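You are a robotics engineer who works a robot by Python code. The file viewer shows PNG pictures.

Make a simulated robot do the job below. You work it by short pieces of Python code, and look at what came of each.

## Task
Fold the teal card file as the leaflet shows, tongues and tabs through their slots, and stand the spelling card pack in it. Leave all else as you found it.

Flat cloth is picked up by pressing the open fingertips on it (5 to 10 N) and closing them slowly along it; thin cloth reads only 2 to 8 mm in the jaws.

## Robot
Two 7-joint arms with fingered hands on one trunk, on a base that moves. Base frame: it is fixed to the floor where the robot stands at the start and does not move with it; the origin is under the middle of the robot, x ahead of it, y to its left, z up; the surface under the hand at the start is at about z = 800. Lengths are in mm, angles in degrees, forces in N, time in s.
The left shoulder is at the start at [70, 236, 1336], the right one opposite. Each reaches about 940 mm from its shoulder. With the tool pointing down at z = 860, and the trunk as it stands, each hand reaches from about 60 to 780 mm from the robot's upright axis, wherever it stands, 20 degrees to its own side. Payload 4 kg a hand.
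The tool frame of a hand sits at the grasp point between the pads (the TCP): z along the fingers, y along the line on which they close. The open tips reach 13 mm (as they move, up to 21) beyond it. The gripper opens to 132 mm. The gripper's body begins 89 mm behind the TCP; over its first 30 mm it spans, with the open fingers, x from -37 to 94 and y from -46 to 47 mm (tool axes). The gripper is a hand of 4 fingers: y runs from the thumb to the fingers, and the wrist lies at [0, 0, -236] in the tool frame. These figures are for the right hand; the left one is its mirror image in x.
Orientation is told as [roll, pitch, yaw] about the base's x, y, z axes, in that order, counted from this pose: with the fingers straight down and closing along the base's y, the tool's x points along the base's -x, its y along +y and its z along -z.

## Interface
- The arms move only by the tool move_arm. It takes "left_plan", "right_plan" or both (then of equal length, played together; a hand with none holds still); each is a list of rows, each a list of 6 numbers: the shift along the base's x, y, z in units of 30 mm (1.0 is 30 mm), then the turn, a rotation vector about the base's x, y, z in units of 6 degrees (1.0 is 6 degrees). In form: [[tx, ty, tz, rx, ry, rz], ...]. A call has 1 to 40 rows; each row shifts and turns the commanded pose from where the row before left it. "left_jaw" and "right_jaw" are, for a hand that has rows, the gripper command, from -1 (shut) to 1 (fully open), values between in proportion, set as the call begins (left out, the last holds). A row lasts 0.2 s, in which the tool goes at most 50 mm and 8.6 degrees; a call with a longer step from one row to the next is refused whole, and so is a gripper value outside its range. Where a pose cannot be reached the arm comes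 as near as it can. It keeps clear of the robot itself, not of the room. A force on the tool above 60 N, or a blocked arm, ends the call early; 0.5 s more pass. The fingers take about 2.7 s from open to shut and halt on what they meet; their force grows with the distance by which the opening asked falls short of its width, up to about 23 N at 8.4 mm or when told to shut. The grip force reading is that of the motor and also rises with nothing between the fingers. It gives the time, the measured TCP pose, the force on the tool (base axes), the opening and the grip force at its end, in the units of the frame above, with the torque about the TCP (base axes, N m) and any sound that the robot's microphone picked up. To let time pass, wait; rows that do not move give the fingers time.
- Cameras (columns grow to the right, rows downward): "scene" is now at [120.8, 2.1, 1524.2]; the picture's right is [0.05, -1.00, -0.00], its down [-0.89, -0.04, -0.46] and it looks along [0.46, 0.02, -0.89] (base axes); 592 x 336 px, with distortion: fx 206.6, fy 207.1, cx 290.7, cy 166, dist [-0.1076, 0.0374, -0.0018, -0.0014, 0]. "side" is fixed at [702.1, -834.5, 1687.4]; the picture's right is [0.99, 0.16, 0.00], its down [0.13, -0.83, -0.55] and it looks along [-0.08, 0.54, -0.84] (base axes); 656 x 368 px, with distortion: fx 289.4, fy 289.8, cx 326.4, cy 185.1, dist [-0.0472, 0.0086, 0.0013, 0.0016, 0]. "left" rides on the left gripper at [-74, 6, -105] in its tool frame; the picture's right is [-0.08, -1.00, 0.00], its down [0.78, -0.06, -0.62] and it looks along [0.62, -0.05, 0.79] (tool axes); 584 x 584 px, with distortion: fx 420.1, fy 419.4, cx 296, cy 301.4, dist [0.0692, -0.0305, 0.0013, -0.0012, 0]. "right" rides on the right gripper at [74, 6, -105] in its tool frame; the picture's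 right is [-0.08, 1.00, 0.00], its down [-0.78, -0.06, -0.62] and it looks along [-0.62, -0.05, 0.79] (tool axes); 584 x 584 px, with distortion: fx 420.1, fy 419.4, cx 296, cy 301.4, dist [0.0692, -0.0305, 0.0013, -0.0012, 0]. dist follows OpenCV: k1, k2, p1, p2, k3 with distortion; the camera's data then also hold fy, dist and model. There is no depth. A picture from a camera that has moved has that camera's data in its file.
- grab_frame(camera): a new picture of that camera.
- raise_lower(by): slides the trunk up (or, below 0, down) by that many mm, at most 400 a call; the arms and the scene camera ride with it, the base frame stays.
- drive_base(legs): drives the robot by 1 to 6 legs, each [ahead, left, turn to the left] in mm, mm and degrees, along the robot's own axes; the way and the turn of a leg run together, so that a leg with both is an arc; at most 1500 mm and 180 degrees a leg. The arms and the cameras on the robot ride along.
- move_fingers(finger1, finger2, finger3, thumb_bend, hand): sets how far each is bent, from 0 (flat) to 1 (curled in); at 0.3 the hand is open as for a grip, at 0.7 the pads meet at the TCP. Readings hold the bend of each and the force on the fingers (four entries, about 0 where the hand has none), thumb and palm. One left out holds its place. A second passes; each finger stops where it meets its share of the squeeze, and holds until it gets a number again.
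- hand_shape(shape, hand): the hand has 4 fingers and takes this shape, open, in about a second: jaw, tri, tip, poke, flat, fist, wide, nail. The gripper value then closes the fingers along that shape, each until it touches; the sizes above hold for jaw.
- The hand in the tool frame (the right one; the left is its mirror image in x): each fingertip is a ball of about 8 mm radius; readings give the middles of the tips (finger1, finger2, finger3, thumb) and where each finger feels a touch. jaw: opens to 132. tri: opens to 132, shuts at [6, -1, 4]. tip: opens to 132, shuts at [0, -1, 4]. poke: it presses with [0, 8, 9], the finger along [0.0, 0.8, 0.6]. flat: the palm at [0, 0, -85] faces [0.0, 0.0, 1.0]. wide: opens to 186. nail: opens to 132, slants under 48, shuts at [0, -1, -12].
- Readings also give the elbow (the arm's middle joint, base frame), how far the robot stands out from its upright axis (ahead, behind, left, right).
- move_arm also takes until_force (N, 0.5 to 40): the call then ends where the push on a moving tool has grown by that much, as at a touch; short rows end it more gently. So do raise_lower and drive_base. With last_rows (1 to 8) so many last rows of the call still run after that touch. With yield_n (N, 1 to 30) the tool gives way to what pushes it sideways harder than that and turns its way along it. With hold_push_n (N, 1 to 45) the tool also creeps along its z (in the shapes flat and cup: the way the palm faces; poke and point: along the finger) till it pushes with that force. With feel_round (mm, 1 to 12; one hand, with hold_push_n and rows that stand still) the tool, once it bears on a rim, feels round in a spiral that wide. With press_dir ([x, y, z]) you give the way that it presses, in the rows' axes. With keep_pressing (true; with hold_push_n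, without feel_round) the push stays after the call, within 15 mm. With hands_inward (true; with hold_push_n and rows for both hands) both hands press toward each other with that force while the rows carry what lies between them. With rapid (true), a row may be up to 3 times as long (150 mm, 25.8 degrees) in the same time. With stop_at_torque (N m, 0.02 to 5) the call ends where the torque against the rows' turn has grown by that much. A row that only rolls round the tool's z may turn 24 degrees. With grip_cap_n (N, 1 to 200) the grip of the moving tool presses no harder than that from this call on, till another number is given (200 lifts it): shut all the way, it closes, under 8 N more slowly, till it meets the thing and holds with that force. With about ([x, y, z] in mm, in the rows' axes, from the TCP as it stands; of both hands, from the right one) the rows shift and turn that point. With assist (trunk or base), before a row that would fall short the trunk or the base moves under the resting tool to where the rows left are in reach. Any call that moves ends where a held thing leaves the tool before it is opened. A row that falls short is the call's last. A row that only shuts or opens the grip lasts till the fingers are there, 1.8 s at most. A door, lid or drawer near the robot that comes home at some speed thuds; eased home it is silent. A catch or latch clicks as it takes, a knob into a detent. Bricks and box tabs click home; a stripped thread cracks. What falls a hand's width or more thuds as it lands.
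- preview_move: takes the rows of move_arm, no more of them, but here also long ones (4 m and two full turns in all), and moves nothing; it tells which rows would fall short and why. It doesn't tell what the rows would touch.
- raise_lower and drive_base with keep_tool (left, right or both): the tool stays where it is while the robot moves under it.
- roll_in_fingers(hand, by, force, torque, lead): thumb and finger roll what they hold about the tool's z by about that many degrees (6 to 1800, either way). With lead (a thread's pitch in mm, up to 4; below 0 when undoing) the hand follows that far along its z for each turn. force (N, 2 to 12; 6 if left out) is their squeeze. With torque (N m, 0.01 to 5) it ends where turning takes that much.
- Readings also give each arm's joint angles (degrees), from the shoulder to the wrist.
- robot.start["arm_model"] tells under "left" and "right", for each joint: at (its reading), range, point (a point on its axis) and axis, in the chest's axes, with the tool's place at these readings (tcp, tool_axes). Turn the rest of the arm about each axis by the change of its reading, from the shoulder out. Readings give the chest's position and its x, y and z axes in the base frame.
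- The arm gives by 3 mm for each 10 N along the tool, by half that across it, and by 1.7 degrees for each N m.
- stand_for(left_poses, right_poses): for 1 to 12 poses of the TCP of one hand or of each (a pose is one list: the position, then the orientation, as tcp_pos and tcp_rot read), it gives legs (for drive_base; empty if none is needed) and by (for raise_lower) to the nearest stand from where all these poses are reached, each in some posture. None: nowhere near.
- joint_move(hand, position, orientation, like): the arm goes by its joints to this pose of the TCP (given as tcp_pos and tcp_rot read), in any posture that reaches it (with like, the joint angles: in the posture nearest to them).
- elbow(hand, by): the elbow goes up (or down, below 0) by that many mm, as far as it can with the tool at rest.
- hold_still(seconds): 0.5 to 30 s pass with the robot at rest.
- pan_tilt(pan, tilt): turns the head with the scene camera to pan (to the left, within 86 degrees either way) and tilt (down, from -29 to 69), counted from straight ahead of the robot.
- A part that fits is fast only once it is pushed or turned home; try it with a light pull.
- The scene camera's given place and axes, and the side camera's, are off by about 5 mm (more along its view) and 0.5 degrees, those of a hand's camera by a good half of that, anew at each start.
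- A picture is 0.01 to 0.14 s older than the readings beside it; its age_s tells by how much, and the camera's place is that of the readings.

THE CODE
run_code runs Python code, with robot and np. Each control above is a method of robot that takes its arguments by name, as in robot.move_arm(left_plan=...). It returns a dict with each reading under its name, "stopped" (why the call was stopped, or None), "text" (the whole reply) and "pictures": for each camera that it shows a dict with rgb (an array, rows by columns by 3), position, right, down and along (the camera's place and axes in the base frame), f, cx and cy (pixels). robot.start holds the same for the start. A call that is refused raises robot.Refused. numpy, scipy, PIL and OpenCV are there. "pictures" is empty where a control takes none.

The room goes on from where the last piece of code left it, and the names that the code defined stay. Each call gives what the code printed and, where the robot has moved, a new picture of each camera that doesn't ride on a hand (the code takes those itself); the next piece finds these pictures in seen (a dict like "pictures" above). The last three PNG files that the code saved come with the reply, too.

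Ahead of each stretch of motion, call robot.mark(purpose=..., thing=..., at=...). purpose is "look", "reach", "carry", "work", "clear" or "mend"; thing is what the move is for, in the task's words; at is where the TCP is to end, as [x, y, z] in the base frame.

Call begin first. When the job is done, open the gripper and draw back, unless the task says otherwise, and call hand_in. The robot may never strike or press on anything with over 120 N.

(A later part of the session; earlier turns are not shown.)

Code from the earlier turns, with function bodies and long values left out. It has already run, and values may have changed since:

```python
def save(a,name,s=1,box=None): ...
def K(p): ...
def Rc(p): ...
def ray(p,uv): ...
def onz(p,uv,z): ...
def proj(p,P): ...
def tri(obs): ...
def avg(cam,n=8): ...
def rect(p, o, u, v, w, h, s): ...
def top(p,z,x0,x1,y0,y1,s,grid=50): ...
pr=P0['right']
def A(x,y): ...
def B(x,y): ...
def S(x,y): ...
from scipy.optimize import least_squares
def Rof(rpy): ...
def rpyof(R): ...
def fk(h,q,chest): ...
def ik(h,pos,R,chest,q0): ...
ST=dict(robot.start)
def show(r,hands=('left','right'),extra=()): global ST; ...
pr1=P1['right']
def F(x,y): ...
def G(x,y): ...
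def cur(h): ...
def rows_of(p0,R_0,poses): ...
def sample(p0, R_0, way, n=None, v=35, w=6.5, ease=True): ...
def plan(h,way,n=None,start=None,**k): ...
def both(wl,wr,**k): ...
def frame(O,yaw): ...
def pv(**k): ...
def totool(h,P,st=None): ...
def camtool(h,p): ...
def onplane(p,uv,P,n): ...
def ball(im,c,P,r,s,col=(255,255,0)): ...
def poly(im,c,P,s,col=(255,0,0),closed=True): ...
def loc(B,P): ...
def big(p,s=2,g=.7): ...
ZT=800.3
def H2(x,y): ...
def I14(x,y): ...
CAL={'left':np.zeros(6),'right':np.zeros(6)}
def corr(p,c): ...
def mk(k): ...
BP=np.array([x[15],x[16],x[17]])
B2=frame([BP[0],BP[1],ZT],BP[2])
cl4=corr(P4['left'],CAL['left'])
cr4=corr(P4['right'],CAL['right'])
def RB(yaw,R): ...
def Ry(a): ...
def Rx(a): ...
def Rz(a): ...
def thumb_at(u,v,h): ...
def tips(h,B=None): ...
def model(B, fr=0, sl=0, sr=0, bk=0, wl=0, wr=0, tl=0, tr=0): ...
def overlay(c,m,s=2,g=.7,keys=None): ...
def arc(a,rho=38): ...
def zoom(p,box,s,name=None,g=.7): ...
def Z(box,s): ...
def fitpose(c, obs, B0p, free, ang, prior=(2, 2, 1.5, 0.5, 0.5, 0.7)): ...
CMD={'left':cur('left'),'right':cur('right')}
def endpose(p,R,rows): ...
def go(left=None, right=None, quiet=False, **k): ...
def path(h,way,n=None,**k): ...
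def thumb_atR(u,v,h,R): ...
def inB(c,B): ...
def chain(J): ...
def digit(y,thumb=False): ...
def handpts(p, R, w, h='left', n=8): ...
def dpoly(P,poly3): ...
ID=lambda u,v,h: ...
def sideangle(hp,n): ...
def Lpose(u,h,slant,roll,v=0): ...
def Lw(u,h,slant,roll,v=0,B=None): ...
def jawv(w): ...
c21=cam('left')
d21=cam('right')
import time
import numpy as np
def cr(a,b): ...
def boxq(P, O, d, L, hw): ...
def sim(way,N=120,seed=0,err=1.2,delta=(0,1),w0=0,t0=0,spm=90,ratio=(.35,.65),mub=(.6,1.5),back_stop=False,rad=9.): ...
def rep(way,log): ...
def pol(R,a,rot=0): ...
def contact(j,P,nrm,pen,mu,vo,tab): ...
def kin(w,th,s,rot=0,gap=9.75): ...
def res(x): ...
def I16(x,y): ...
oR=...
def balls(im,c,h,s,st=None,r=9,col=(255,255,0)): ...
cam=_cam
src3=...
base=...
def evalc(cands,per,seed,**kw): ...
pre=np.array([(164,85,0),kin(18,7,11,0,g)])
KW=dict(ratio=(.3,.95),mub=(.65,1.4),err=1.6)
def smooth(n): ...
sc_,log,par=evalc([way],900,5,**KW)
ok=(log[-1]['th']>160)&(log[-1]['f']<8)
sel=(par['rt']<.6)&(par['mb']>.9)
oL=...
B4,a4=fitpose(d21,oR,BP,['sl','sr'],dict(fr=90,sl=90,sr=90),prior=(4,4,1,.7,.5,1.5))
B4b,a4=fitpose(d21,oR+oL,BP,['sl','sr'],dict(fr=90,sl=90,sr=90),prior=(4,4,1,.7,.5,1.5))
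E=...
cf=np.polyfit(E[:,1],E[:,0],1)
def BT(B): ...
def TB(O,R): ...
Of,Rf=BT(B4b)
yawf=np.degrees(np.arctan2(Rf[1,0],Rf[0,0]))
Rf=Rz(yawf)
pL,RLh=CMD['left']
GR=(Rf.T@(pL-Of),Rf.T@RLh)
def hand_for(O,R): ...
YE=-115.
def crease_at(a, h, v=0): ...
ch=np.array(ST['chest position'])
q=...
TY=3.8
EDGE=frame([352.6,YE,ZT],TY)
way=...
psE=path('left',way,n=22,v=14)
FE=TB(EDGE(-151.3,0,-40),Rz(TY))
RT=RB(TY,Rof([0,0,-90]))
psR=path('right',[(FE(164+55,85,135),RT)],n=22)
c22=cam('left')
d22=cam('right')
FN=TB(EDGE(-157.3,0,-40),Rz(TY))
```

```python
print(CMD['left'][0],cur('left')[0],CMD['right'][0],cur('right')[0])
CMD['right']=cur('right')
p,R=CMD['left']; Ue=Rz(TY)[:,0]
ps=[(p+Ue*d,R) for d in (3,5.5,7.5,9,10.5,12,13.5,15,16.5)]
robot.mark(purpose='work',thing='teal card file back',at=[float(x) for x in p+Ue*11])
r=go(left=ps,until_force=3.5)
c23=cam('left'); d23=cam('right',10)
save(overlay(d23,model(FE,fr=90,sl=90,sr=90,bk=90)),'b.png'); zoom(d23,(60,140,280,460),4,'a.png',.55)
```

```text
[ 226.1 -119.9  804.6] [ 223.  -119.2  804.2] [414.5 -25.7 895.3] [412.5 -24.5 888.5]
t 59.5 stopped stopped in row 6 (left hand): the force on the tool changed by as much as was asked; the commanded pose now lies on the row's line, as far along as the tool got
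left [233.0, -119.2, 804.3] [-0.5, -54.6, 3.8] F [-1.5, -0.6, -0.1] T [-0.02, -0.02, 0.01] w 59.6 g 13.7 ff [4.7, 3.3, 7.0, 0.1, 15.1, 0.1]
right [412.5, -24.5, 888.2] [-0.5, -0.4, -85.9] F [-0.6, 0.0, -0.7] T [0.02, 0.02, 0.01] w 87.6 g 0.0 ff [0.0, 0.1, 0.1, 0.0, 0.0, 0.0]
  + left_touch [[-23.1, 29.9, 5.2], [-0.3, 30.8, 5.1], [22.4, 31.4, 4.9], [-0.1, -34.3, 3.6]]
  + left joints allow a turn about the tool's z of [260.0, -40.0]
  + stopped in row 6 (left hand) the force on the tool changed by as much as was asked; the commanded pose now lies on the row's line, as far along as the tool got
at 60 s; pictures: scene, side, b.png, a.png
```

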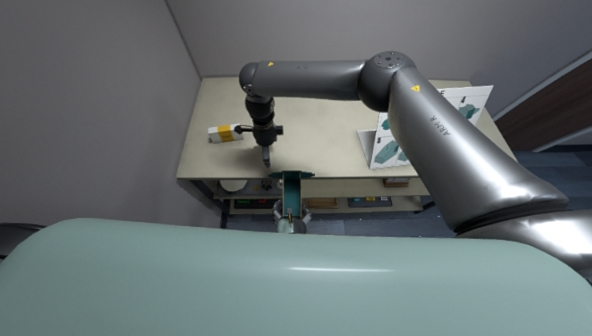

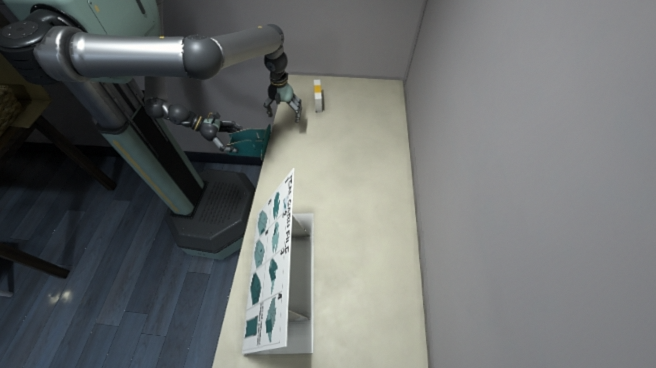

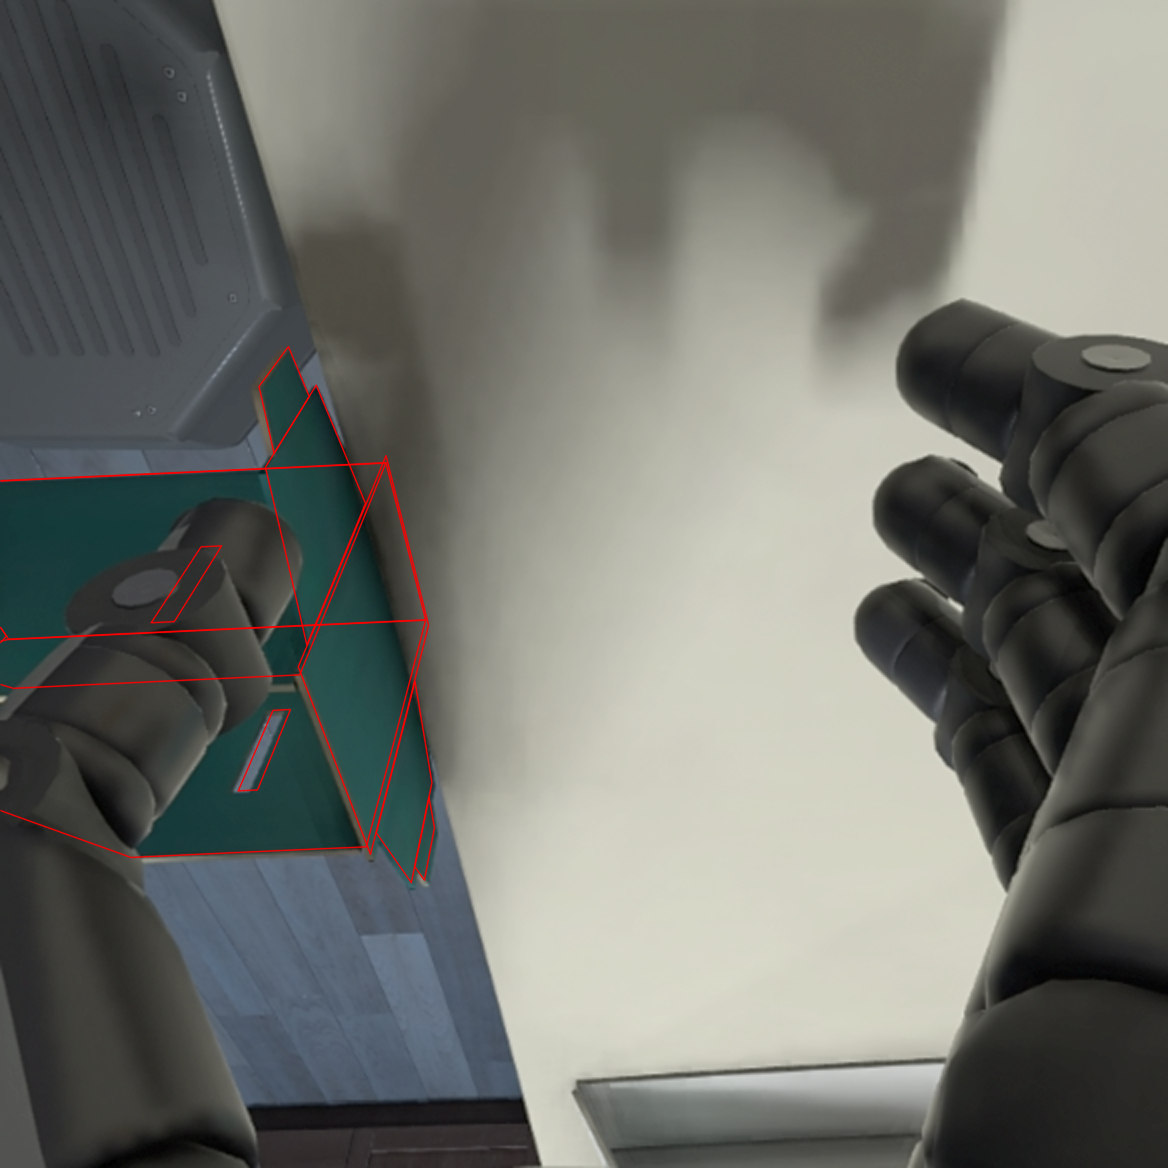

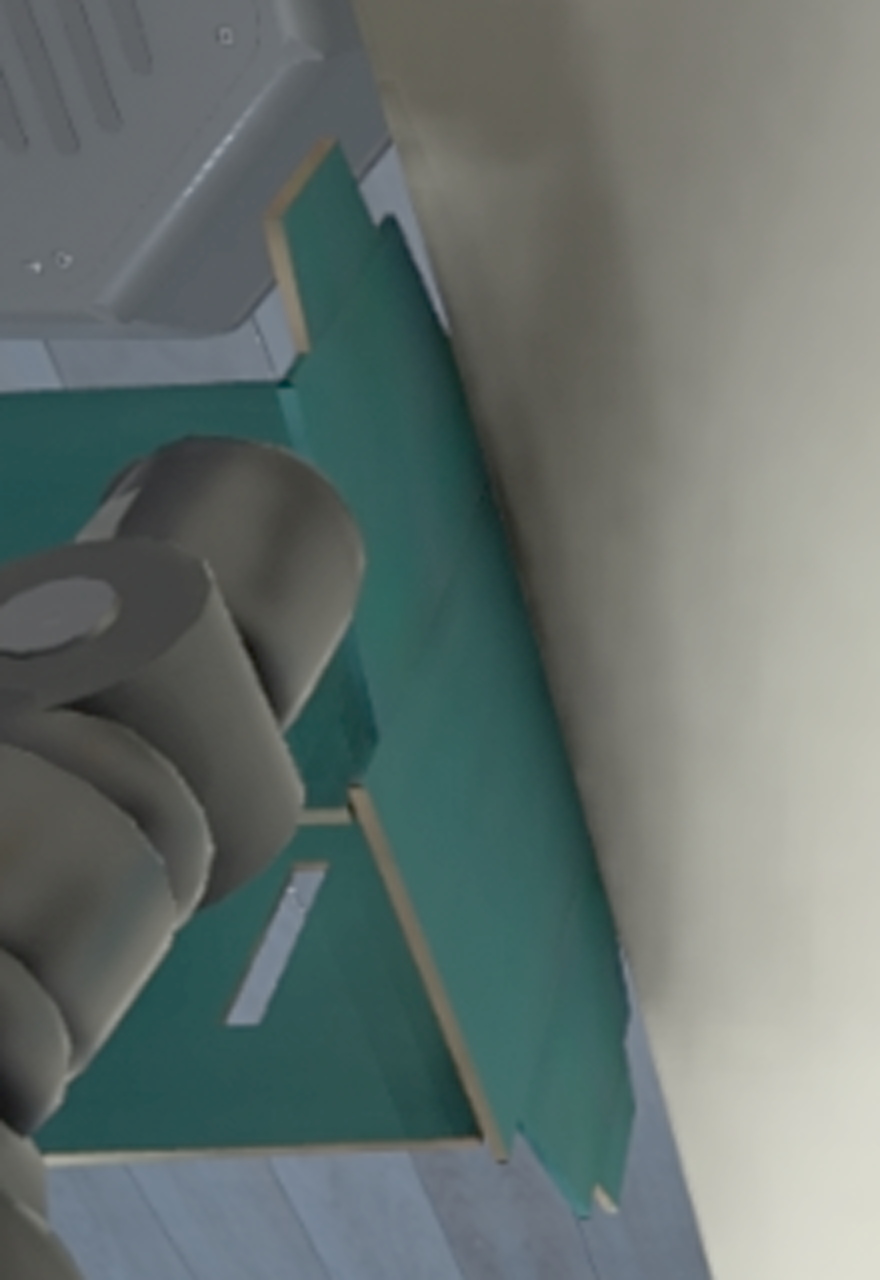

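```python
def fitpose2(c,obs,B,free,ang,prior=(2,2,1.5,.5,.5,.7),quiet=False):
    O0,R00=BT(B); piv=np.array([150.,0,50])
    def mkB(x):
        Rm=R00@Rz(x[5])@Ry(x[4])@Rx(x[3]); return TB(O0+R00@(piv+x[:3])-Rm@piv,Rm)
    def f(x):
        a=dict(ang); a.update(zip(free,x[6:])); m=model(mkB(x),**a)
        e=[proj(o[3] if len(o)>3 else c,m[o[0]][o[1]])[0]-o[2] for o in obs]
        return np.r_[np.ravel(e)/.7,x[:6]/np.array(prior)]
    s=least_squares(f,np.r_[np.zeros(6),[ang[k] for k in free]],loss='soft_l1')
    a=dict(ang); a.update(zip(free,s.x[6:]))
    print('pose d',s.x[:6],{k:round(float(a[k]),1) for k in free},'res',np.round(np.hypot(*(s.fun[:-6].reshape(-1,2).T))*.7,1))
    return mkB(s.x),a
z=Z((60,140,280,460),4)
ANG=dict(fr=90,sl=90.5,sr=90.5,bk=90,wl=0,wr=0,tl=0,tr=0)
o=[('tabL',1,z(329,141)),('tabL',2,z(272,215)),('tabL',3,z(302,351)),('wingL',2,z(286,384)),('wingL',1,z(388,215)),('back',1,z(356,788)),('back',2,z(503,1161)),('bsR',1,z(226,1024)),('bsR',2,z(258,1024)),('wingR',2,z(585,1218)),('sideR',4,z(481,1143))]
F1,a=fitpose2(d23,o,FE,[],ANG)
print('table edge in file frame',loc(F1,onz(d23,[H2(213,0),H2(540,1167)],ZT)))
print(tips('right',F1))
TT=np.array(ST['right_fingertips'][3])
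def rth(u,v,h=59,B=None,R=None):
    B=B or F1; R=RT if R is None else R
    return B(u,v,h)-R@TT,R
full=[rth(165,85,90),rth(165,85)]+[rth(*w[:2]) for w in way[1:]] if False else None
TW=np.vstack([pre,base])
full=[rth(165,85,90),rth(165,85)]+[rth(w[0],w[1]) for w in TW[1:]]
print(pv(right_plan=rows_of(*CMD['right'],path('right',full,n=30))))
print(ST['right_joint angles'],ST['right_elbow'])
```

```text
pose d [ 0.   0.5  2.3  0.1  0.2 -0.2] {} res [1.2 0.9 0.8 0.5 0.2 1.3 1.7 1.3 2.2 1.9 1.3]
table edge in file frame [[ 152.7  148.8   37.3]
 [ 153.8 -435.3   38.7]]
[[269.3 110.1 118.6]
 [269.2  86.8 119.1]
 [268.7  63.2 120.1]
 [162.4  86.3 122.4]]
['every row is in reach']
[84.0, -9.3, -108.3, 66.2, -72.3, 1.7, 162.5] [318.6, -277.0, 1292.5]
at 60 s; pictures: scene, side
```

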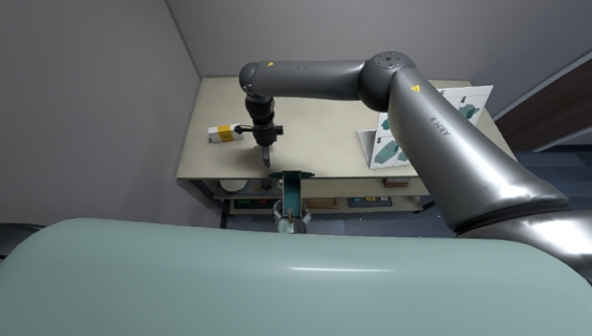

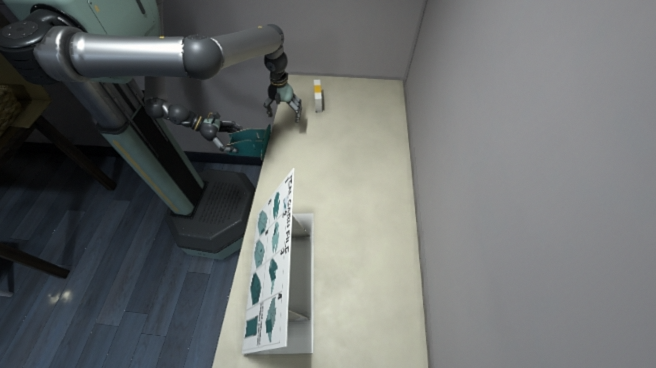

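```python
ps=path('right',[rth(166,85,90),rth(166,85,60)],v=16)
robot.mark(purpose='reach',thing='teal card file left tab',at=[float(x) for x in ps[-1][0]])
r=go(right=ps); print(tips('right',F1)[3])
d24=cam('right'); im=overlay(d24,model(F1,**ANG)); balls(im,d24,'right',2,r=10); save(im,'a.png')
```

```text
t 61.0 stopped None
left [233.0, -119.2, 804.3] [-0.4, -54.6, 3.8] F [-1.3, -0.7, -0.1] T [-0.02, 0.02, 0.0] w 59.7 g 13.7 ff [4.6, 3.3, 6.9, 0.0, 15.0, 0.0]
right [418.4, -26.0, 828.5] [-0.1, 0.0, -85.8] F [0.2, 0.2, 0.1] T [0.02, 0.02, 0.0] w 87.7 g 0.1 ff [0.0, 0.0, 0.1, 0.0, 0.0, 0.1]
  + left_touch [[-23.2, 30.3, 4.9], [-0.3, 30.6, 5.3], [22.8, 31.1, 4.8], [0.6, -33.5, 3.8]]
  + right joints allow a turn about the tool's z of [30.0, -350.0]
[168.4  84.3  62.3]
at 61 s; pictures: scene, side, a.png
```

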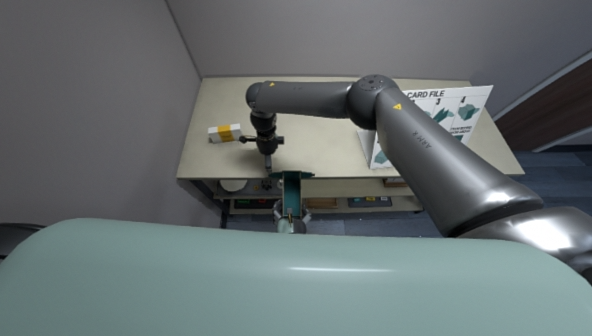

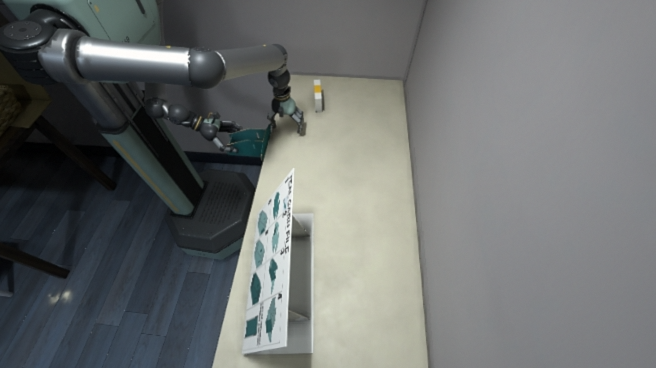

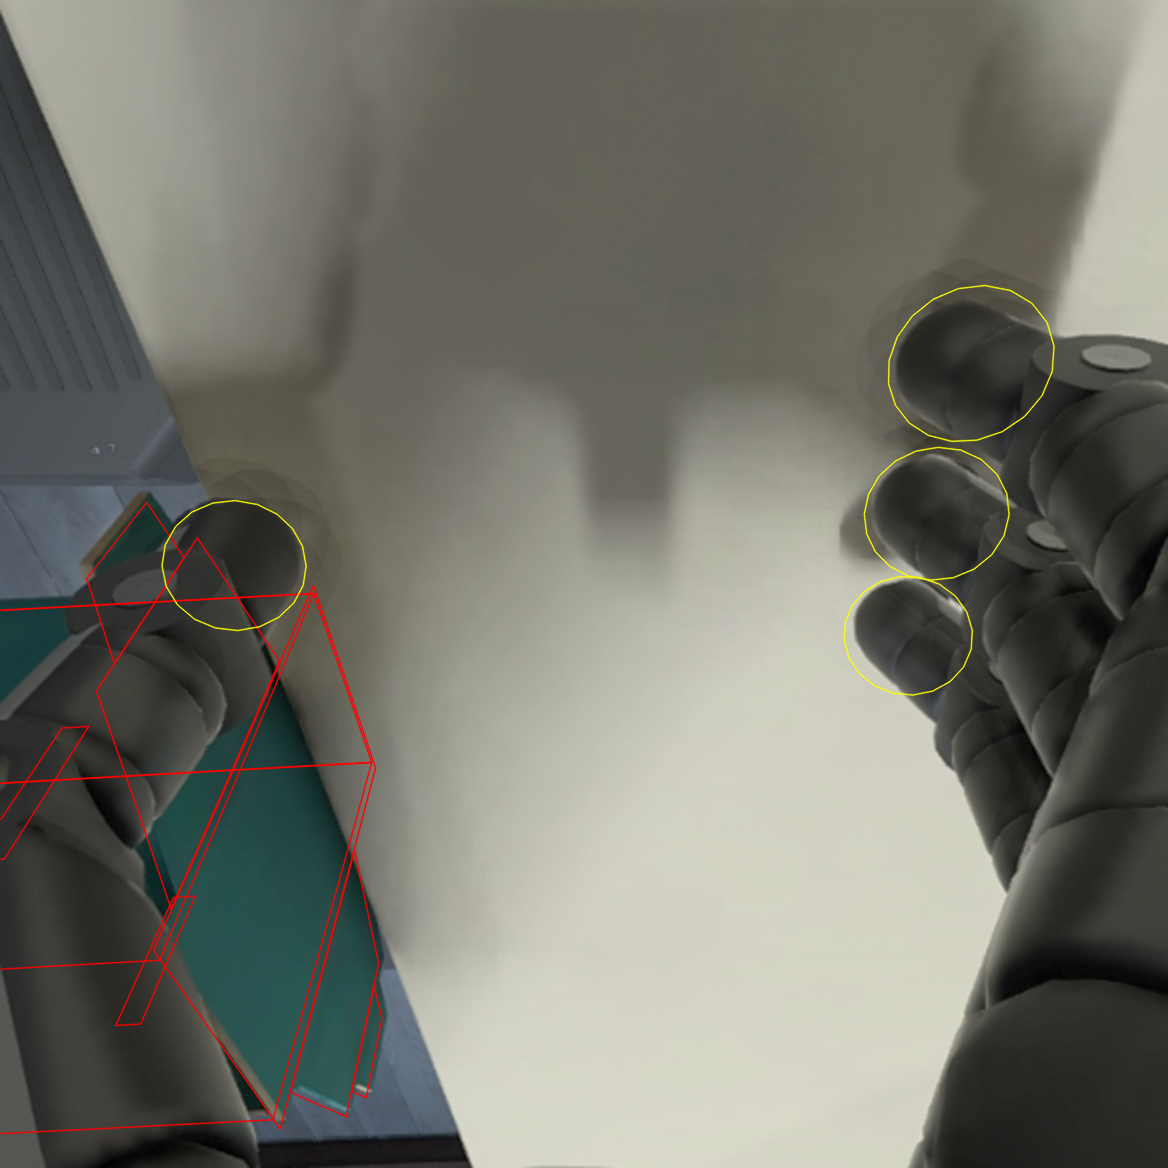

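```python
o2=[('tabL',1,H2(145,494),d24),('tabL',2,H2(84,565),d24),('back',2,H2(277,1121),d24),('wingR',2,H2(346,1110),d24)]
F1,a=fitpose2(d23,o+o2,F1,[],ANG,prior=(2,2,2.5,.5,.5,.7))
print(tips('right',F1)[3])
CMD['right']=cur('right')
ps=path('right',[rth(*w[:2]) for w in [(160,85.5)]+list(TW[1:4])],v=7)
robot.mark(purpose='work',thing='teal card file left tab',at=[float(x) for x in ps[-1][0]])
r=go(right=ps+[ps[-1]]); print(tips('right',F1)[3],TW[3])
d25=cam('right'); im=overlay(d25,model(F1,**dict(ANG,wl=57,tl=27))); balls(im,d25,'right',2,r=10); save(im,'a.png')
s25=avg('scene',12); zoom(s25,(255,145,325,215),12,'b.png',.7)
```

```text
pose d [-0.4  0.  -0.7  0.1  0.1 -0. ] {} res [1.6 0.5 0.2 1.1 0.9 2.  2.2 0.4 2.  2.6 1.8 3.  5.5 2.2 1.3]
[168.7  84.3  62.9]
t 64.3 stopped None
left [231.9, -118.0, 803.7] [-0.4, -54.6, 3.7] F [-1.0, -1.3, 1.0] T [0.02, -0.03, -0.03] w 59.7 g 14.0 ff [4.4, 3.2, 6.8, 0.1, 15.0, 0.0]
right [353.4, -45.2, 823.7] [-0.3, -0.1, -86.3] F [-0.3, 0.7, -0.7] T [-0.01, -0.01, -0.03] w 90.4 g 0.0 ff [0.0, 0.0, 0.0, 0.1, 0.7, 0.0]
  + left_touch [[-23.3, 30.2, 5.9], [0.2, 29.5, 4.9], [23.9, 30.5, 5.5], [-0.5, -34.8, 5.1]]
  + right_touch [None, None, None, [-8.6, -53.2, 1.8]]
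  + right joints allow a turn about the tool's z of [10.0, -360.0]
[101.7  69.2  57.5] [104.3  68.8   0. ]
at 64 s; pictures: scene, side, a.png, b.png
```

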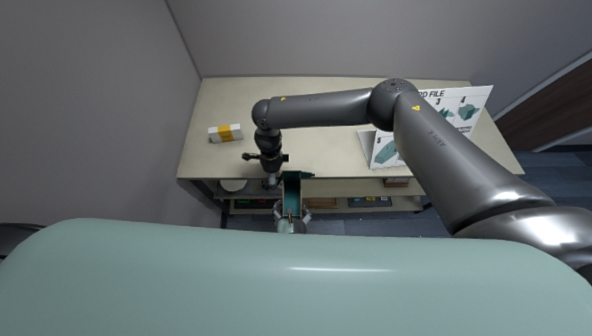

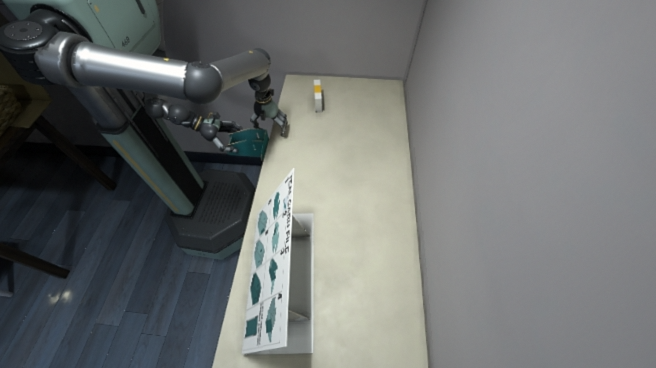

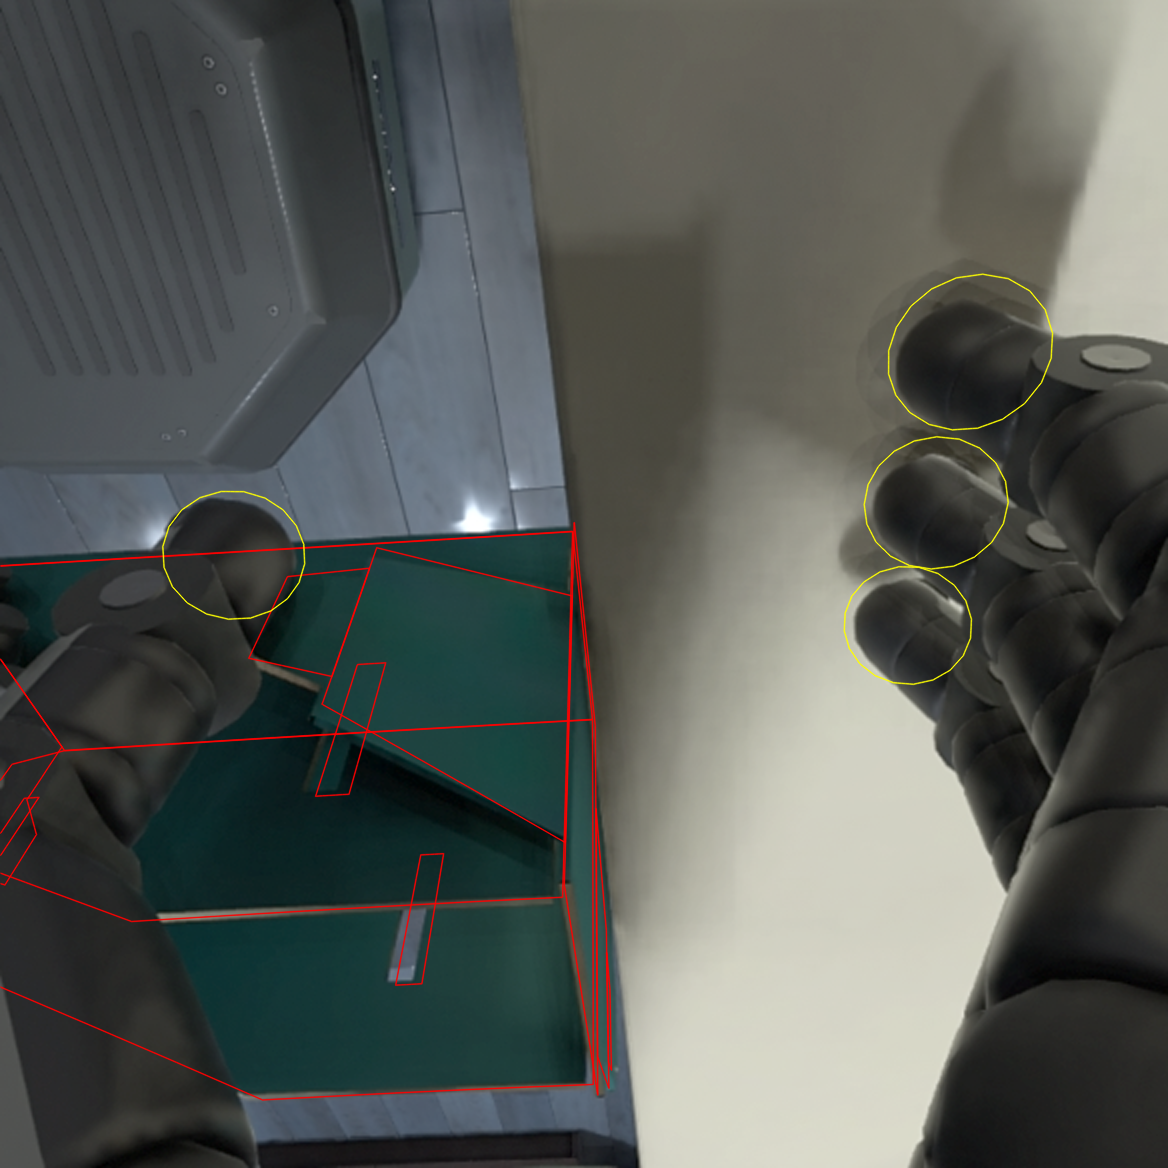

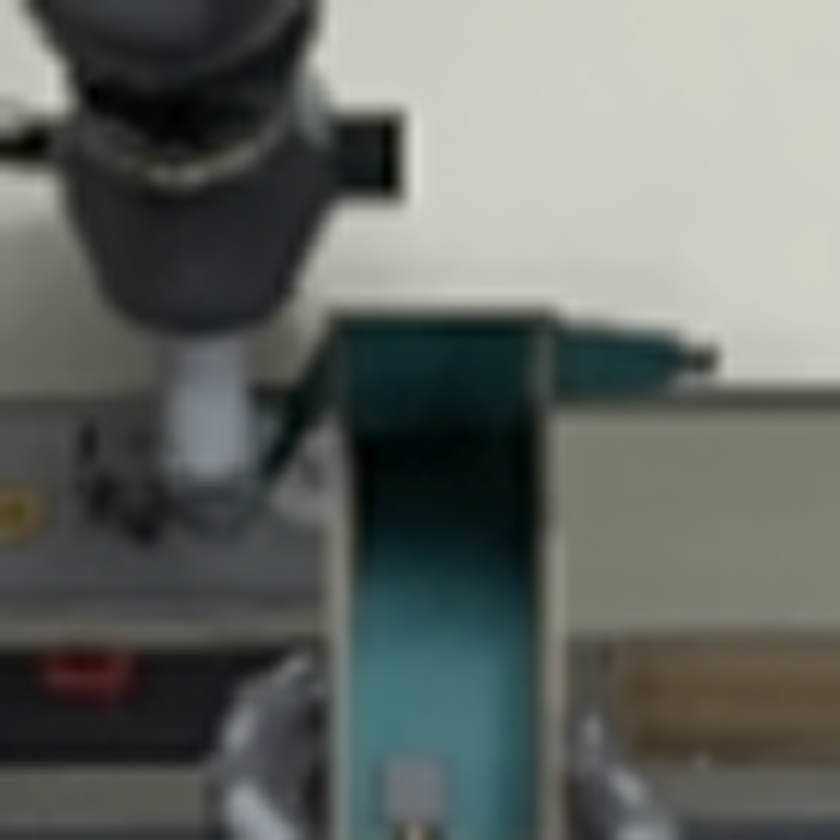

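```python
d25=cam('right',16); zoom(d25,(90,240,320,470),5,'a.png',.45); print(ST['right_fingertips'])
```

```text
[[23.4, 53.0, 6.4], [0.1, 52.7, 6.1], [-23.5, 52.0, 5.4], [0.2, -55.0, 4.0]]
at 64 s; pictures: a.png
```

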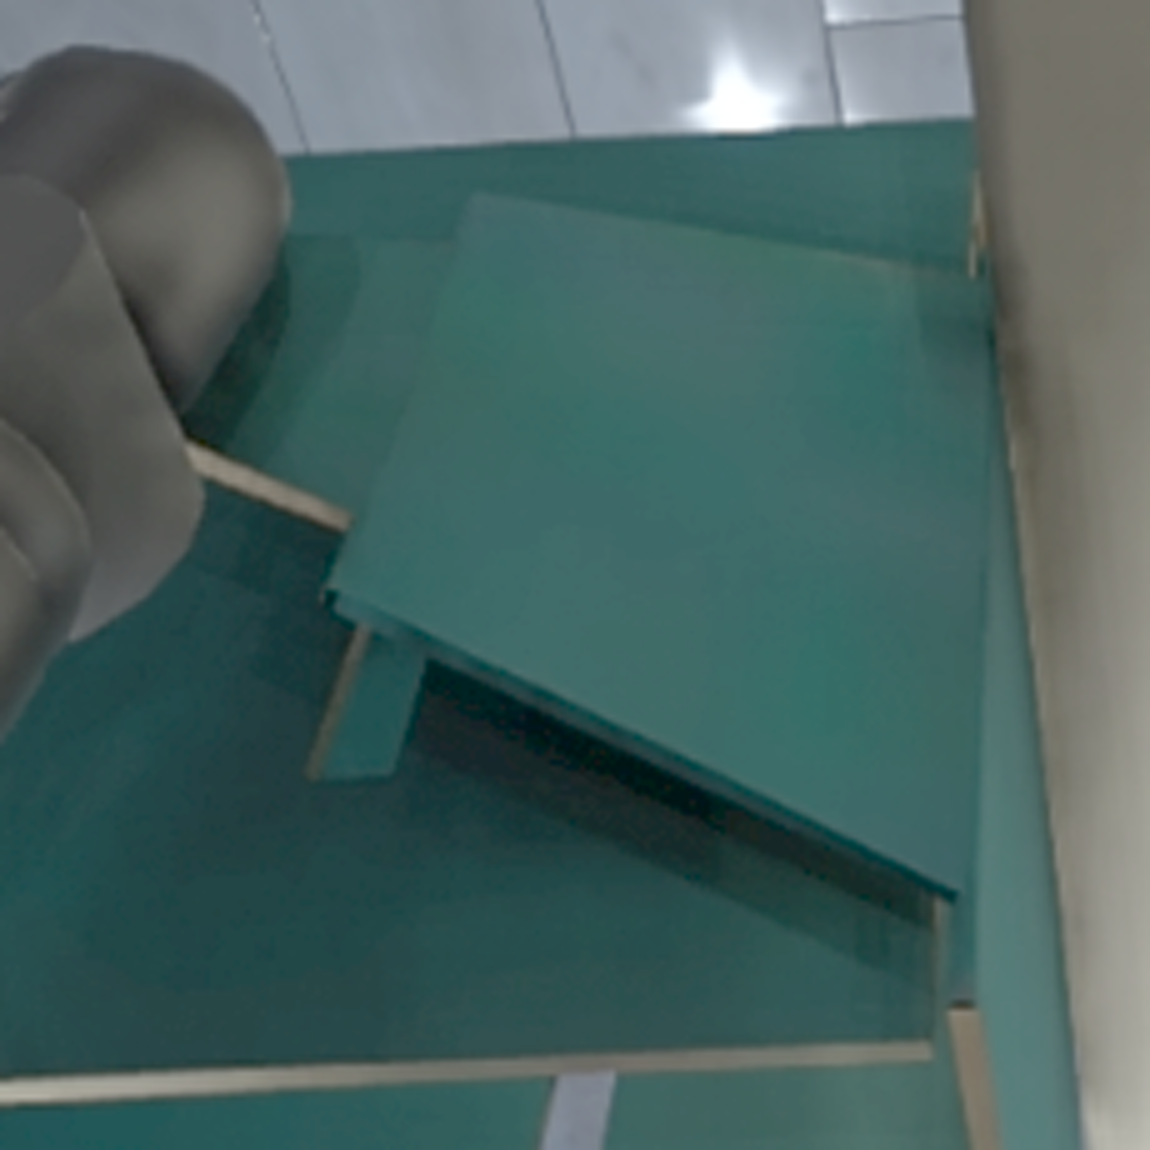

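```python
z=Z((90,240,320,470),5)
o=[('wingL',2,z(330,604)),('wingL',1,z(470,198)),('wingL',3,z(952,899)),('tabL',3,z(347,525)),('sideL',4,z(933,1050)),('bsL',1,z(308,783)),('bsL',2,z(390,780)),('back',1,z(962,1010)),('sideR',3,H2(240,1096)),('bsR',1,H2(388,982)),('bsR',2,H2(413,981)),('back',2,H2(599,1096))]
F2,a=fitpose2(d25,o,F1,['wl','bk'],dict(ANG,wl=60,tl=22),prior=(2,2,1.5,.5,.5,.7))
def edgeangle(c,B,a,key,par,i,j,uv,rng):
    best=[]
    for t in rng:
        m=model(B,**dict(a,**{par:t})); P=proj(c,np.linspace(m[key][i],m[key][j],60)); best.append(np.min(np.linalg.norm(P-uv,axis=1)))
    k=int(np.argmin(best)); return rng[k],round(best[k],2)
print('tab',edgeangle(d25,F2,a,'tabL','tl',3,2,z(190,452),np.arange(0,90)))
print(tips('right',F2)[3], loc(F2,model(F2,**a)['wingL'][0:4:3]))
```

```text
pose d [-1.1  1.7  0.9  0.2 -0.6 -0. ] {'wl': 62.4, 'bk': 88.9} res [1.4 1.3 2.6 0.9 1.8 0.4 0.8 0.5 5.5 0.7 0.2 0.6]
tab (np.int64(2), np.float64(0.27))
[102.8  67.4  56.9] [[151.2  35.   29.1]
 [152.3  35.   89.1]]
at 64 s; pictures: none, as the robot has not moved
```

```python
for t in (0,5,10,15,20,25,30):
    m=model(F2,**dict(a,tl=t)); P=proj(d25,m['tabL']); P=(P-np.array([90,240])+.5)*5-.5
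    print(t,P.ravel(),'top slope %.2f bottom slope %.2f'%((P[3,1]-P[2,1])/(P[3,0]-P[2,0]),(P[0,1]-P[1,1])/(P[0,0]-P[1,0])))
im=big(d25,6,.45)
for t,col in ((5,(255,0,0)),(15,(255,255,0))): poly(im,d25,model(F2,**dict(a,tl=t))['tabL'],6,col)
poly(im,d25,model(F2,**a)['wingL'],6)
save(im[1440:2400,540:1500],'a.png')
```

```text
0 [445.6 250.4 238.6 216.1 139.  422.9 350.5 527.5] top slope 0.49 bottom slope 0.17
5 [445.6 250.4 236.2 229.  136.7 436.5 350.5 527.5] top slope 0.43 bottom slope 0.10
10 [445.6 250.4 235.3 242.2 136.2 450.2 350.5 527.5] top slope 0.36 bottom slope 0.04
15 [445.6 250.4 236.  255.5 137.5 464.1 350.5 527.5] top slope 0.30 bottom slope -0.02
20 [445.6 250.4 238.2 268.8 140.5 478.  350.5 527.5] top slope 0.24 bottom slope -0.09
25 [445.6 250.4 242.  282.1 145.2 491.8 350.5 527.5] top slope 0.17 bottom slope -0.16
30 [445.6 250.4 247.1 295.2 151.5 505.4 350.5 527.5] top slope 0.11 bottom slope -0.23
at 64 s; pictures: a.png
```

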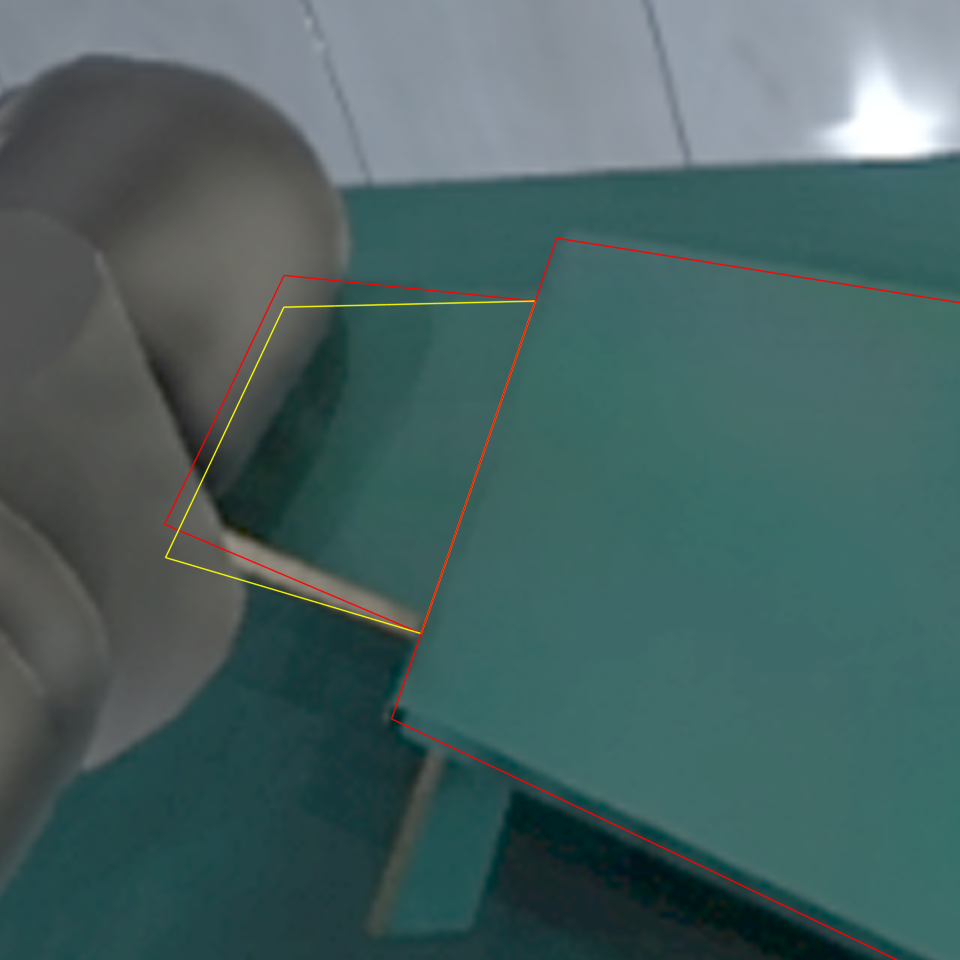

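```python
src4=src3.replace("back_stop=False,rad=9.):","back_stop=False,rad=9.,k0=0,psoft=.5):")
src4=src4.replace("Y=np.radians(60); kw=24/Y; kt=kw*rt","Y=np.radians(60); kw=26/Y; kt=kw*rt; ii=np.arange(N)%(per or N); Yt=np.where((ii%10)<psoft*10,(11+(ii%7))/kt,Y)")
src4=src4.replace("np.abs(th-rth)-Y-.3*np.abs(rth)*(Mt*rth>0)","np.abs(th-rth)-Yt-.3*(Yt/Y)*np.abs(rth)*(Mt*rth>0)")
src4=src4.replace("B=Wi[:2]+E;","B=Wi[:2]+E*np.clip((ix[i]-k0)/1.5,0,1);")
src4=src4.replace("return log,dict(","return log,dict(soft=Yt<Y-1e-6,")
exec(src4)
def evalc(cands,per,seed,spm=36,**kw):
    WV=np.repeat(np.array(cands).transpose(1,2,0),per,axis=2)
    log,par=simv(WV,per=per,N=WV.shape[2],seed=seed,back_stop=True,spm=spm,rad=9.3,delta=(0,0),**kw)
    ok=(log[-1]['th']>160)&(log[-1]['f']<14)
    return ok.reshape(len(cands),per).mean(1),log,par
def edge(th,weff,psin,rot=0,r=10.05):
    Rr=np.sqrt(40**2+13.3**2+2*40*13.3*np.cos(np.radians(th))); t=np.array(pol(Rr,weff)[:2]); a=np.radians(psin)
    p=t+r*np.array([np.cos(a),np.sin(a)]); return (p[0],p[1],rot)
g=10.05
pre2=np.array([(163,85,0),(143,87.3,0),(118,79.5,0),(101.7,67.4,0)])
tail=[kin(5,105,11,0,g),kin(0,125,9,0,g),kin(0,145,8.5,0,g),kin(0,165,8.5,0,g),kin(0,180,9,0,g),kin(0,180,9,0,7.5)]
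def withrot(w,r): return [(a,b,r) for a,b,_ in w]
A0=np.array([edge(35,58,97),edge(55,48,97),edge(72,38,97),edge(88,28,97)]+tail)
A1=np.array([edge(35,60,107,10),edge(55,52,117,20),edge(72,43,122,25),edge(88,33,122,25)]+withrot([kin(8,105,15,0,g),kin(0,125,12,0,g),kin(0,145,10,0,g),kin(0,165,8.5,0,g),kin(0,180,9,0,g),kin(0,180,9,0,7.5)],25))
KW=dict(ratio=(1.4,2.8),mub=(.7,1.4),err=1.1,k0=3)
sc_,log,par=evalc([np.vstack([pre2,A]) for A in (A0,A1)],200,0,spm=50,**KW); print(sc_)
ok=(log[-1]['th']>160)&(log[-1]['f']<14)
for i,A in enumerate((A0,A1)):
    sl=slice(200*i,200*i+200); print('soft',ok[sl][par['soft'][sl]].mean(),'stiff',ok[sl][~par['soft'][sl]].mean())
    rep(np.vstack([pre2,A]),[{k:v[sl] for k,v in L.items()} for L in log])
```

```text
[0.2 0.7]
soft 0.24 stiff 0.22
[163.  85.   0.] w    0.0    0.0    0.0 | th    0.0    0.0    0.0 | tip u  150.6  150.6  150.6 v   88.3   88.3   88.3 | s   10.0   10.0   10.0 | in 0.00 f 0.0
[143.   87.3   0. ] w   18.5   18.7   18.8 | th    1.7    2.1    2.8 | tip u  133.0  133.1  133.1 v   85.3   85.3   85.3 | s   11.5   11.6   11.7 | in 0.00 f 0.2
[118.   79.5   0. ] w   44.8   45.3   45.5 | th    4.4    5.2    7.0 | tip u  111.9  111.9  112.0 v   71.6   71.6   71.6 | s   13.4   13.6   13.7 | in 0.00 f 0.4
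[101.7  67.4   0. ] w   62.5   63.2   63.5 | th    5.8    7.0    9.6 | tip u  102.4  102.4  102.5 v   57.5   57.6   57.6 | s   17.1   17.3   17.4 | in 0.00 f 0.4
[105.7  72.2   0. ] w   54.9   56.5   58.0 | th    5.7    7.3   12.1 | tip u  104.6  105.2  105.9 v   61.7   62.7   63.7 | s   15.9   16.9   18.0 | in 0.00 f 2.0
[113.1  77.7   0. ] w   39.1   48.9   50.9 | th    4.5    5.9   38.2 | tip u  108.4  109.5  112.5 v   67.3   68.6   70.1 | s   14.0   15.2   16.7 | in 0.00 f 3.1
[121.1  81.1   0. ] w   24.5   41.4   43.3 | th    3.6    4.6   59.6 | tip u  113.2  114.6  120.8 v   72.3   73.8   75.0 | s   12.0   13.3   14.7 | in 0.00 f 3.6
[129.4  82.6   0. ] w   11.7   33.8   36.0 | th    2.4    3.2   79.3 | tip u  118.7  120.3  129.2 v   74.0   78.3   79.4 | s    9.4   10.9   13.8 | in 0.00 f 3.7
[133.3  80.5   0. ] w    6.1   31.6   33.9 | th    1.5    2.1   97.1 | tip u  120.5  122.2  133.5 v   71.9   79.6   80.6 | s    6.1    7.5   12.5 | in 0.00 f 4.0
[137.5  78.1   0. ] w    0.8   29.0   31.4 | th    0.6    1.0  114.8 | tip u  122.6  124.6  138.2 v   69.2   81.0   82.0 | s    2.5    3.9   10.9 | in 0.00 f 4.2
[137.5  73.8   0. ] w    2.8   32.1   34.7 | th   -0.2   -0.1  136.2 | tip u  120.3  122.3  140.2 v   64.8   79.5   80.8 | s   -1.6   -0.1    9.0 | in 0.00 f 5.0
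[138.7  69.4   0. ] w   -0.0   34.2   37.2 | th   -0.1   -0.1  153.9 | tip u  118.4  120.7  144.3 v   62.9   78.3   79.9 | s   -6.3   -4.8   10.0 | in 0.00 f 5.8
[140.5  66.    0. ] w   -0.3   34.8   38.2 | th   -0.0   -0.0  167.4 | tip u  117.6  120.2  148.0 v   62.1   77.9   79.6 | s  -10.3   -8.8   10.8 | in 0.00 f 5.9
[143.1  66.    0. ] w   -1.5   30.8   34.3 | th    0.1    0.1  177.4 | tip u  120.5  123.3  150.5 v   61.7   79.9   81.5 | s  -11.2   -9.5    9.4 | in 0.00 f 6.1
soft 0.67 stiff 0.76
[163.  85.   0.] w    0.0    0.0    0.0 | th    0.0    0.0    0.0 | tip u  150.6  150.6  150.6 v   88.3   88.3   88.3 | s   10.0   10.0   10.0 | in 0.00 f 0.0
[143.   87.3   0. ] w   18.5   18.7   18.8 | th    1.7    2.1    2.8 | tip u  133.0  133.1  133.1 v   85.3   85.3   85.3 | s   11.5   11.6   11.7 | in 0.00 f 0.2
[118.   79.5   0. ] w   44.8   45.3   45.5 | th    4.4    5.2    7.0 | tip u  111.9  111.9  112.0 v   71.6   71.6   71.6 | s   13.4   13.6   13.7 | in 0.00 f 0.4
[101.7  67.4   0. ] w   62.5   63.2   63.5 | th    5.8    7.0    9.6 | tip u  102.4  102.4  102.5 v   57.5   57.6   57.6 | s   17.1   17.3   17.4 | in 0.00 f 0.4
[103.1  70.3  10. ] w   56.0   58.1   60.0 | th    6.2    8.8   17.0 | tip u  103.7  104.4  105.0 v   60.0   61.1   62.2 | s   16.9   17.9   19.1 | in 0.00 f 2.7
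[107.5  74.   20. ] w   40.4   44.9   55.9 | th    6.1   33.5   48.5 | tip u  105.7  109.5  111.4 v   63.5   65.4   67.2 | s   15.5   16.9   18.4 | in 0.00 f 5.2
[114.   77.1  25. ] w   27.6   30.6   50.3 | th    5.0   57.8   67.9 | tip u  108.9  117.0  118.8 v   67.5   69.1   70.9 | s   13.1   16.7   17.8 | in 0.00 f 6.2
[122.1  79.2  25. ] w   14.9   17.4   43.2 | th    3.5   78.2   85.7 | tip u  113.6  125.4  127.1 v   70.4   72.3   74.1 | s   10.1   16.2   17.3 | in 0.00 f 6.3
[127.3  78.   25. ] w    7.6   10.0   40.0 | th    2.2   96.1  102.9 | tip u  115.9  130.9  132.5 v   69.2   71.2   75.9 | s    6.4   14.9   16.1 | in 0.00 f 6.3
[135.   76.3  25. ] w   -0.7   -0.1   33.8 | th    0.5  115.7  123.0 | tip u  120.8  138.6  139.5 v   67.7   69.4   79.6 | s    1.8   12.9   14.4 | in 0.00 f 6.3
[136.6  72.6  25. ] w   -0.8    0.6   35.0 | th   -0.0  133.6  142.9 | tip u  120.1  140.8  142.1 v   64.2   65.9   79.2 | s   -2.3   10.6   12.6 | in 0.00 f 6.7
[138.7  69.4  25. ] w   -0.8   -0.1   35.1 | th   -0.0  150.3  159.5 | tip u  119.9  143.9  146.0 v   62.6   63.5   79.2 | s   -6.1   10.0   11.8 | in 0.00 f 7.2
[140.5  66.   25. ] w   -0.9   -0.3   35.9 | th   -0.0  164.7  174.4 | tip u  119.4  147.3  149.5 v   61.8   62.2   78.8 | s  -10.1   10.4   12.4 | in 0.00 f 7.3
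[143.1  66.   25. ] w   -2.5   -1.3   31.9 | th    0.1  173.1  184.6 | tip u  122.4  149.9  152.5 v   61.7   61.8   80.8 | s  -10.8    9.0   10.9 | in 0.00 f 8.2
at 64 s; pictures: none, as the robot has not moved
```

```python
def mkpath(x):
    th=[20,45,65,85,105]; out=[]
    for i,t in enumerate(th):
        out.append(edge(t,x[i],x[5+i],x[10+i]))
    r=x[14]
    return np.array(out+withrot([kin(0,128,11,0,g),kin(0,147,9.5,0,g),kin(0,165,8.5,0,g),kin(0,180,9,0,g),kin(0,180,9,0,7.5)],r))
mu=np.array([61,55,47,37,28, 110,125,132,135,140, 15,32,38,38,38.]); sg=np.r_[[2,4,5,5,5],[6]*5,[6]*5]
rg=np.random.default_rng(2); t=time.time()
for it in range(5):
    e=rg.normal(size=(22,3,5)); e=.75*rg.normal(size=(22,3,1))+.65*e
    X=mu+sg*e.reshape(22,15)*(.9**it); X[0]=mu
    sc_,_,_=evalc([np.vstack([pre2,mkpath(x)]) for x in X],60,it+10,**KW)
    top_=np.argsort(-sc_)[:5]; print(it,round(sc_[0],2),np.round(sc_[top_]*100),round(time.time()-t)); mu=X[top_].mean(0)
print(mu); print(mkpath(mu).T)
```

```text
0 0.92 [92. 92. 90. 88. 85.] 17
1 0.85 [92. 90. 88. 88. 88.] 35
2 0.98 [98. 98. 98. 98. 97.] 53
3 0.92 [92. 92. 92. 92. 90.] 70
4 0.98 [98. 97. 95. 95. 95.] 86
[ 62.6  56.8  47.2  44.9  26.1 110.2 127.1 136.3 132.7 139.3  20.   29.7  38.9  40.4  34.9]
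[[100.3 102.5 108.7 113.3 125.9 135.7 137.  138.7 140.5 143.1]
 [ 68.7  70.6  74.   73.   76.3  76.1  72.5  69.4  66.   66. ]
 [ 20.   29.7  38.9  40.4  34.9  34.9  34.9  34.9  34.9  34.9]]
at 64 s; pictures: none, as the robot has not moved
```

```python
TT=np.array([.4,-54.6,3.8])
P_th=CMD['right'][0]+CMD['right'][1]@TT; R_th=CMD['right'][1].copy(); Rf2=BT(F2)[1]
def rel(u,v,rot,ref=(101.7,67.4),dh=0):
    R=Rz(rot)@R_th; return P_th+Rz(TY)@np.array([u-ref[0],v-ref[1],dh])-R@TT,R
def along(ws,**k):
    ws=np.array(ws,float); out=[]
    for a,b in zip(ws[:-1],ws[1:]):
        n=int(np.ceil(max(np.linalg.norm(b[:2]-a[:2])/k.get('step',2.5),abs(b[2]-a[2])/4.)))
        out+=[a+(b-a)*(i+1)/n for i in range(max(n,1))]
    return out
ws=along([(101.7,67.4,0),(100.5,68.6,20),(102.7,70.6,30),(108.7,73.8,38)])
ps=[rel(*w) for w in ws]
print(len(ps),pv(right_plan=rows_of(*CMD['right'],ps)))
robot.mark(purpose='work',thing='teal card file left tab',at=[float(x) for x in ps[-1][0]])
r=go(right=ps+[ps[-1]]); print(tips('right',F2)[3]-[1.1,0,0],ST['right_joint angles'])
d26=cam('right',12); im=overlay(d26,model(F2,**dict(ANG,bk=89,wl=32,tl=60)),g=.5); balls(im,d26,'right',2,r=10); save(im,'a.png')
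```

```text
11 ['every row is in reach']
t 67.2 stopped None
left [231.6, -118.3, 803.9] [-0.4, -54.8, 3.7] F [-1.6, -0.9, -0.1] T [0.02, 0.05, -0.13] w 59.7 g 14.1 ff [3.9, 2.9, 6.9, 0.0, 15.2, 0.0]
right [344.1, -4.8, 822.4] [-0.2, 0.0, -49.1] F [-2.8, 2.2, 0.3] T [-0.02, 0.07, -0.2] w 90.5 g 0.0 ff [0.0, 0.0, 0.0, 0.0, 3.9, 0.1]
  + left_touch [[-22.8, 29.6, 4.3], [0.2, 29.7, 4.8], [23.2, 31.2, 3.8], [0.3, -34.0, 3.6]]
  + right_touch [None, None, None, [-6.8, -53.1, 2.7]]
  + right joints allow a turn about the tool's z of [50.0, -320.0]
[106.1  75.1  55.4] [79.1, -12.6, -115.8, 71.8, -64.7, -3.0, 135.2]
at 67 s; pictures: scene, side, a.png
```

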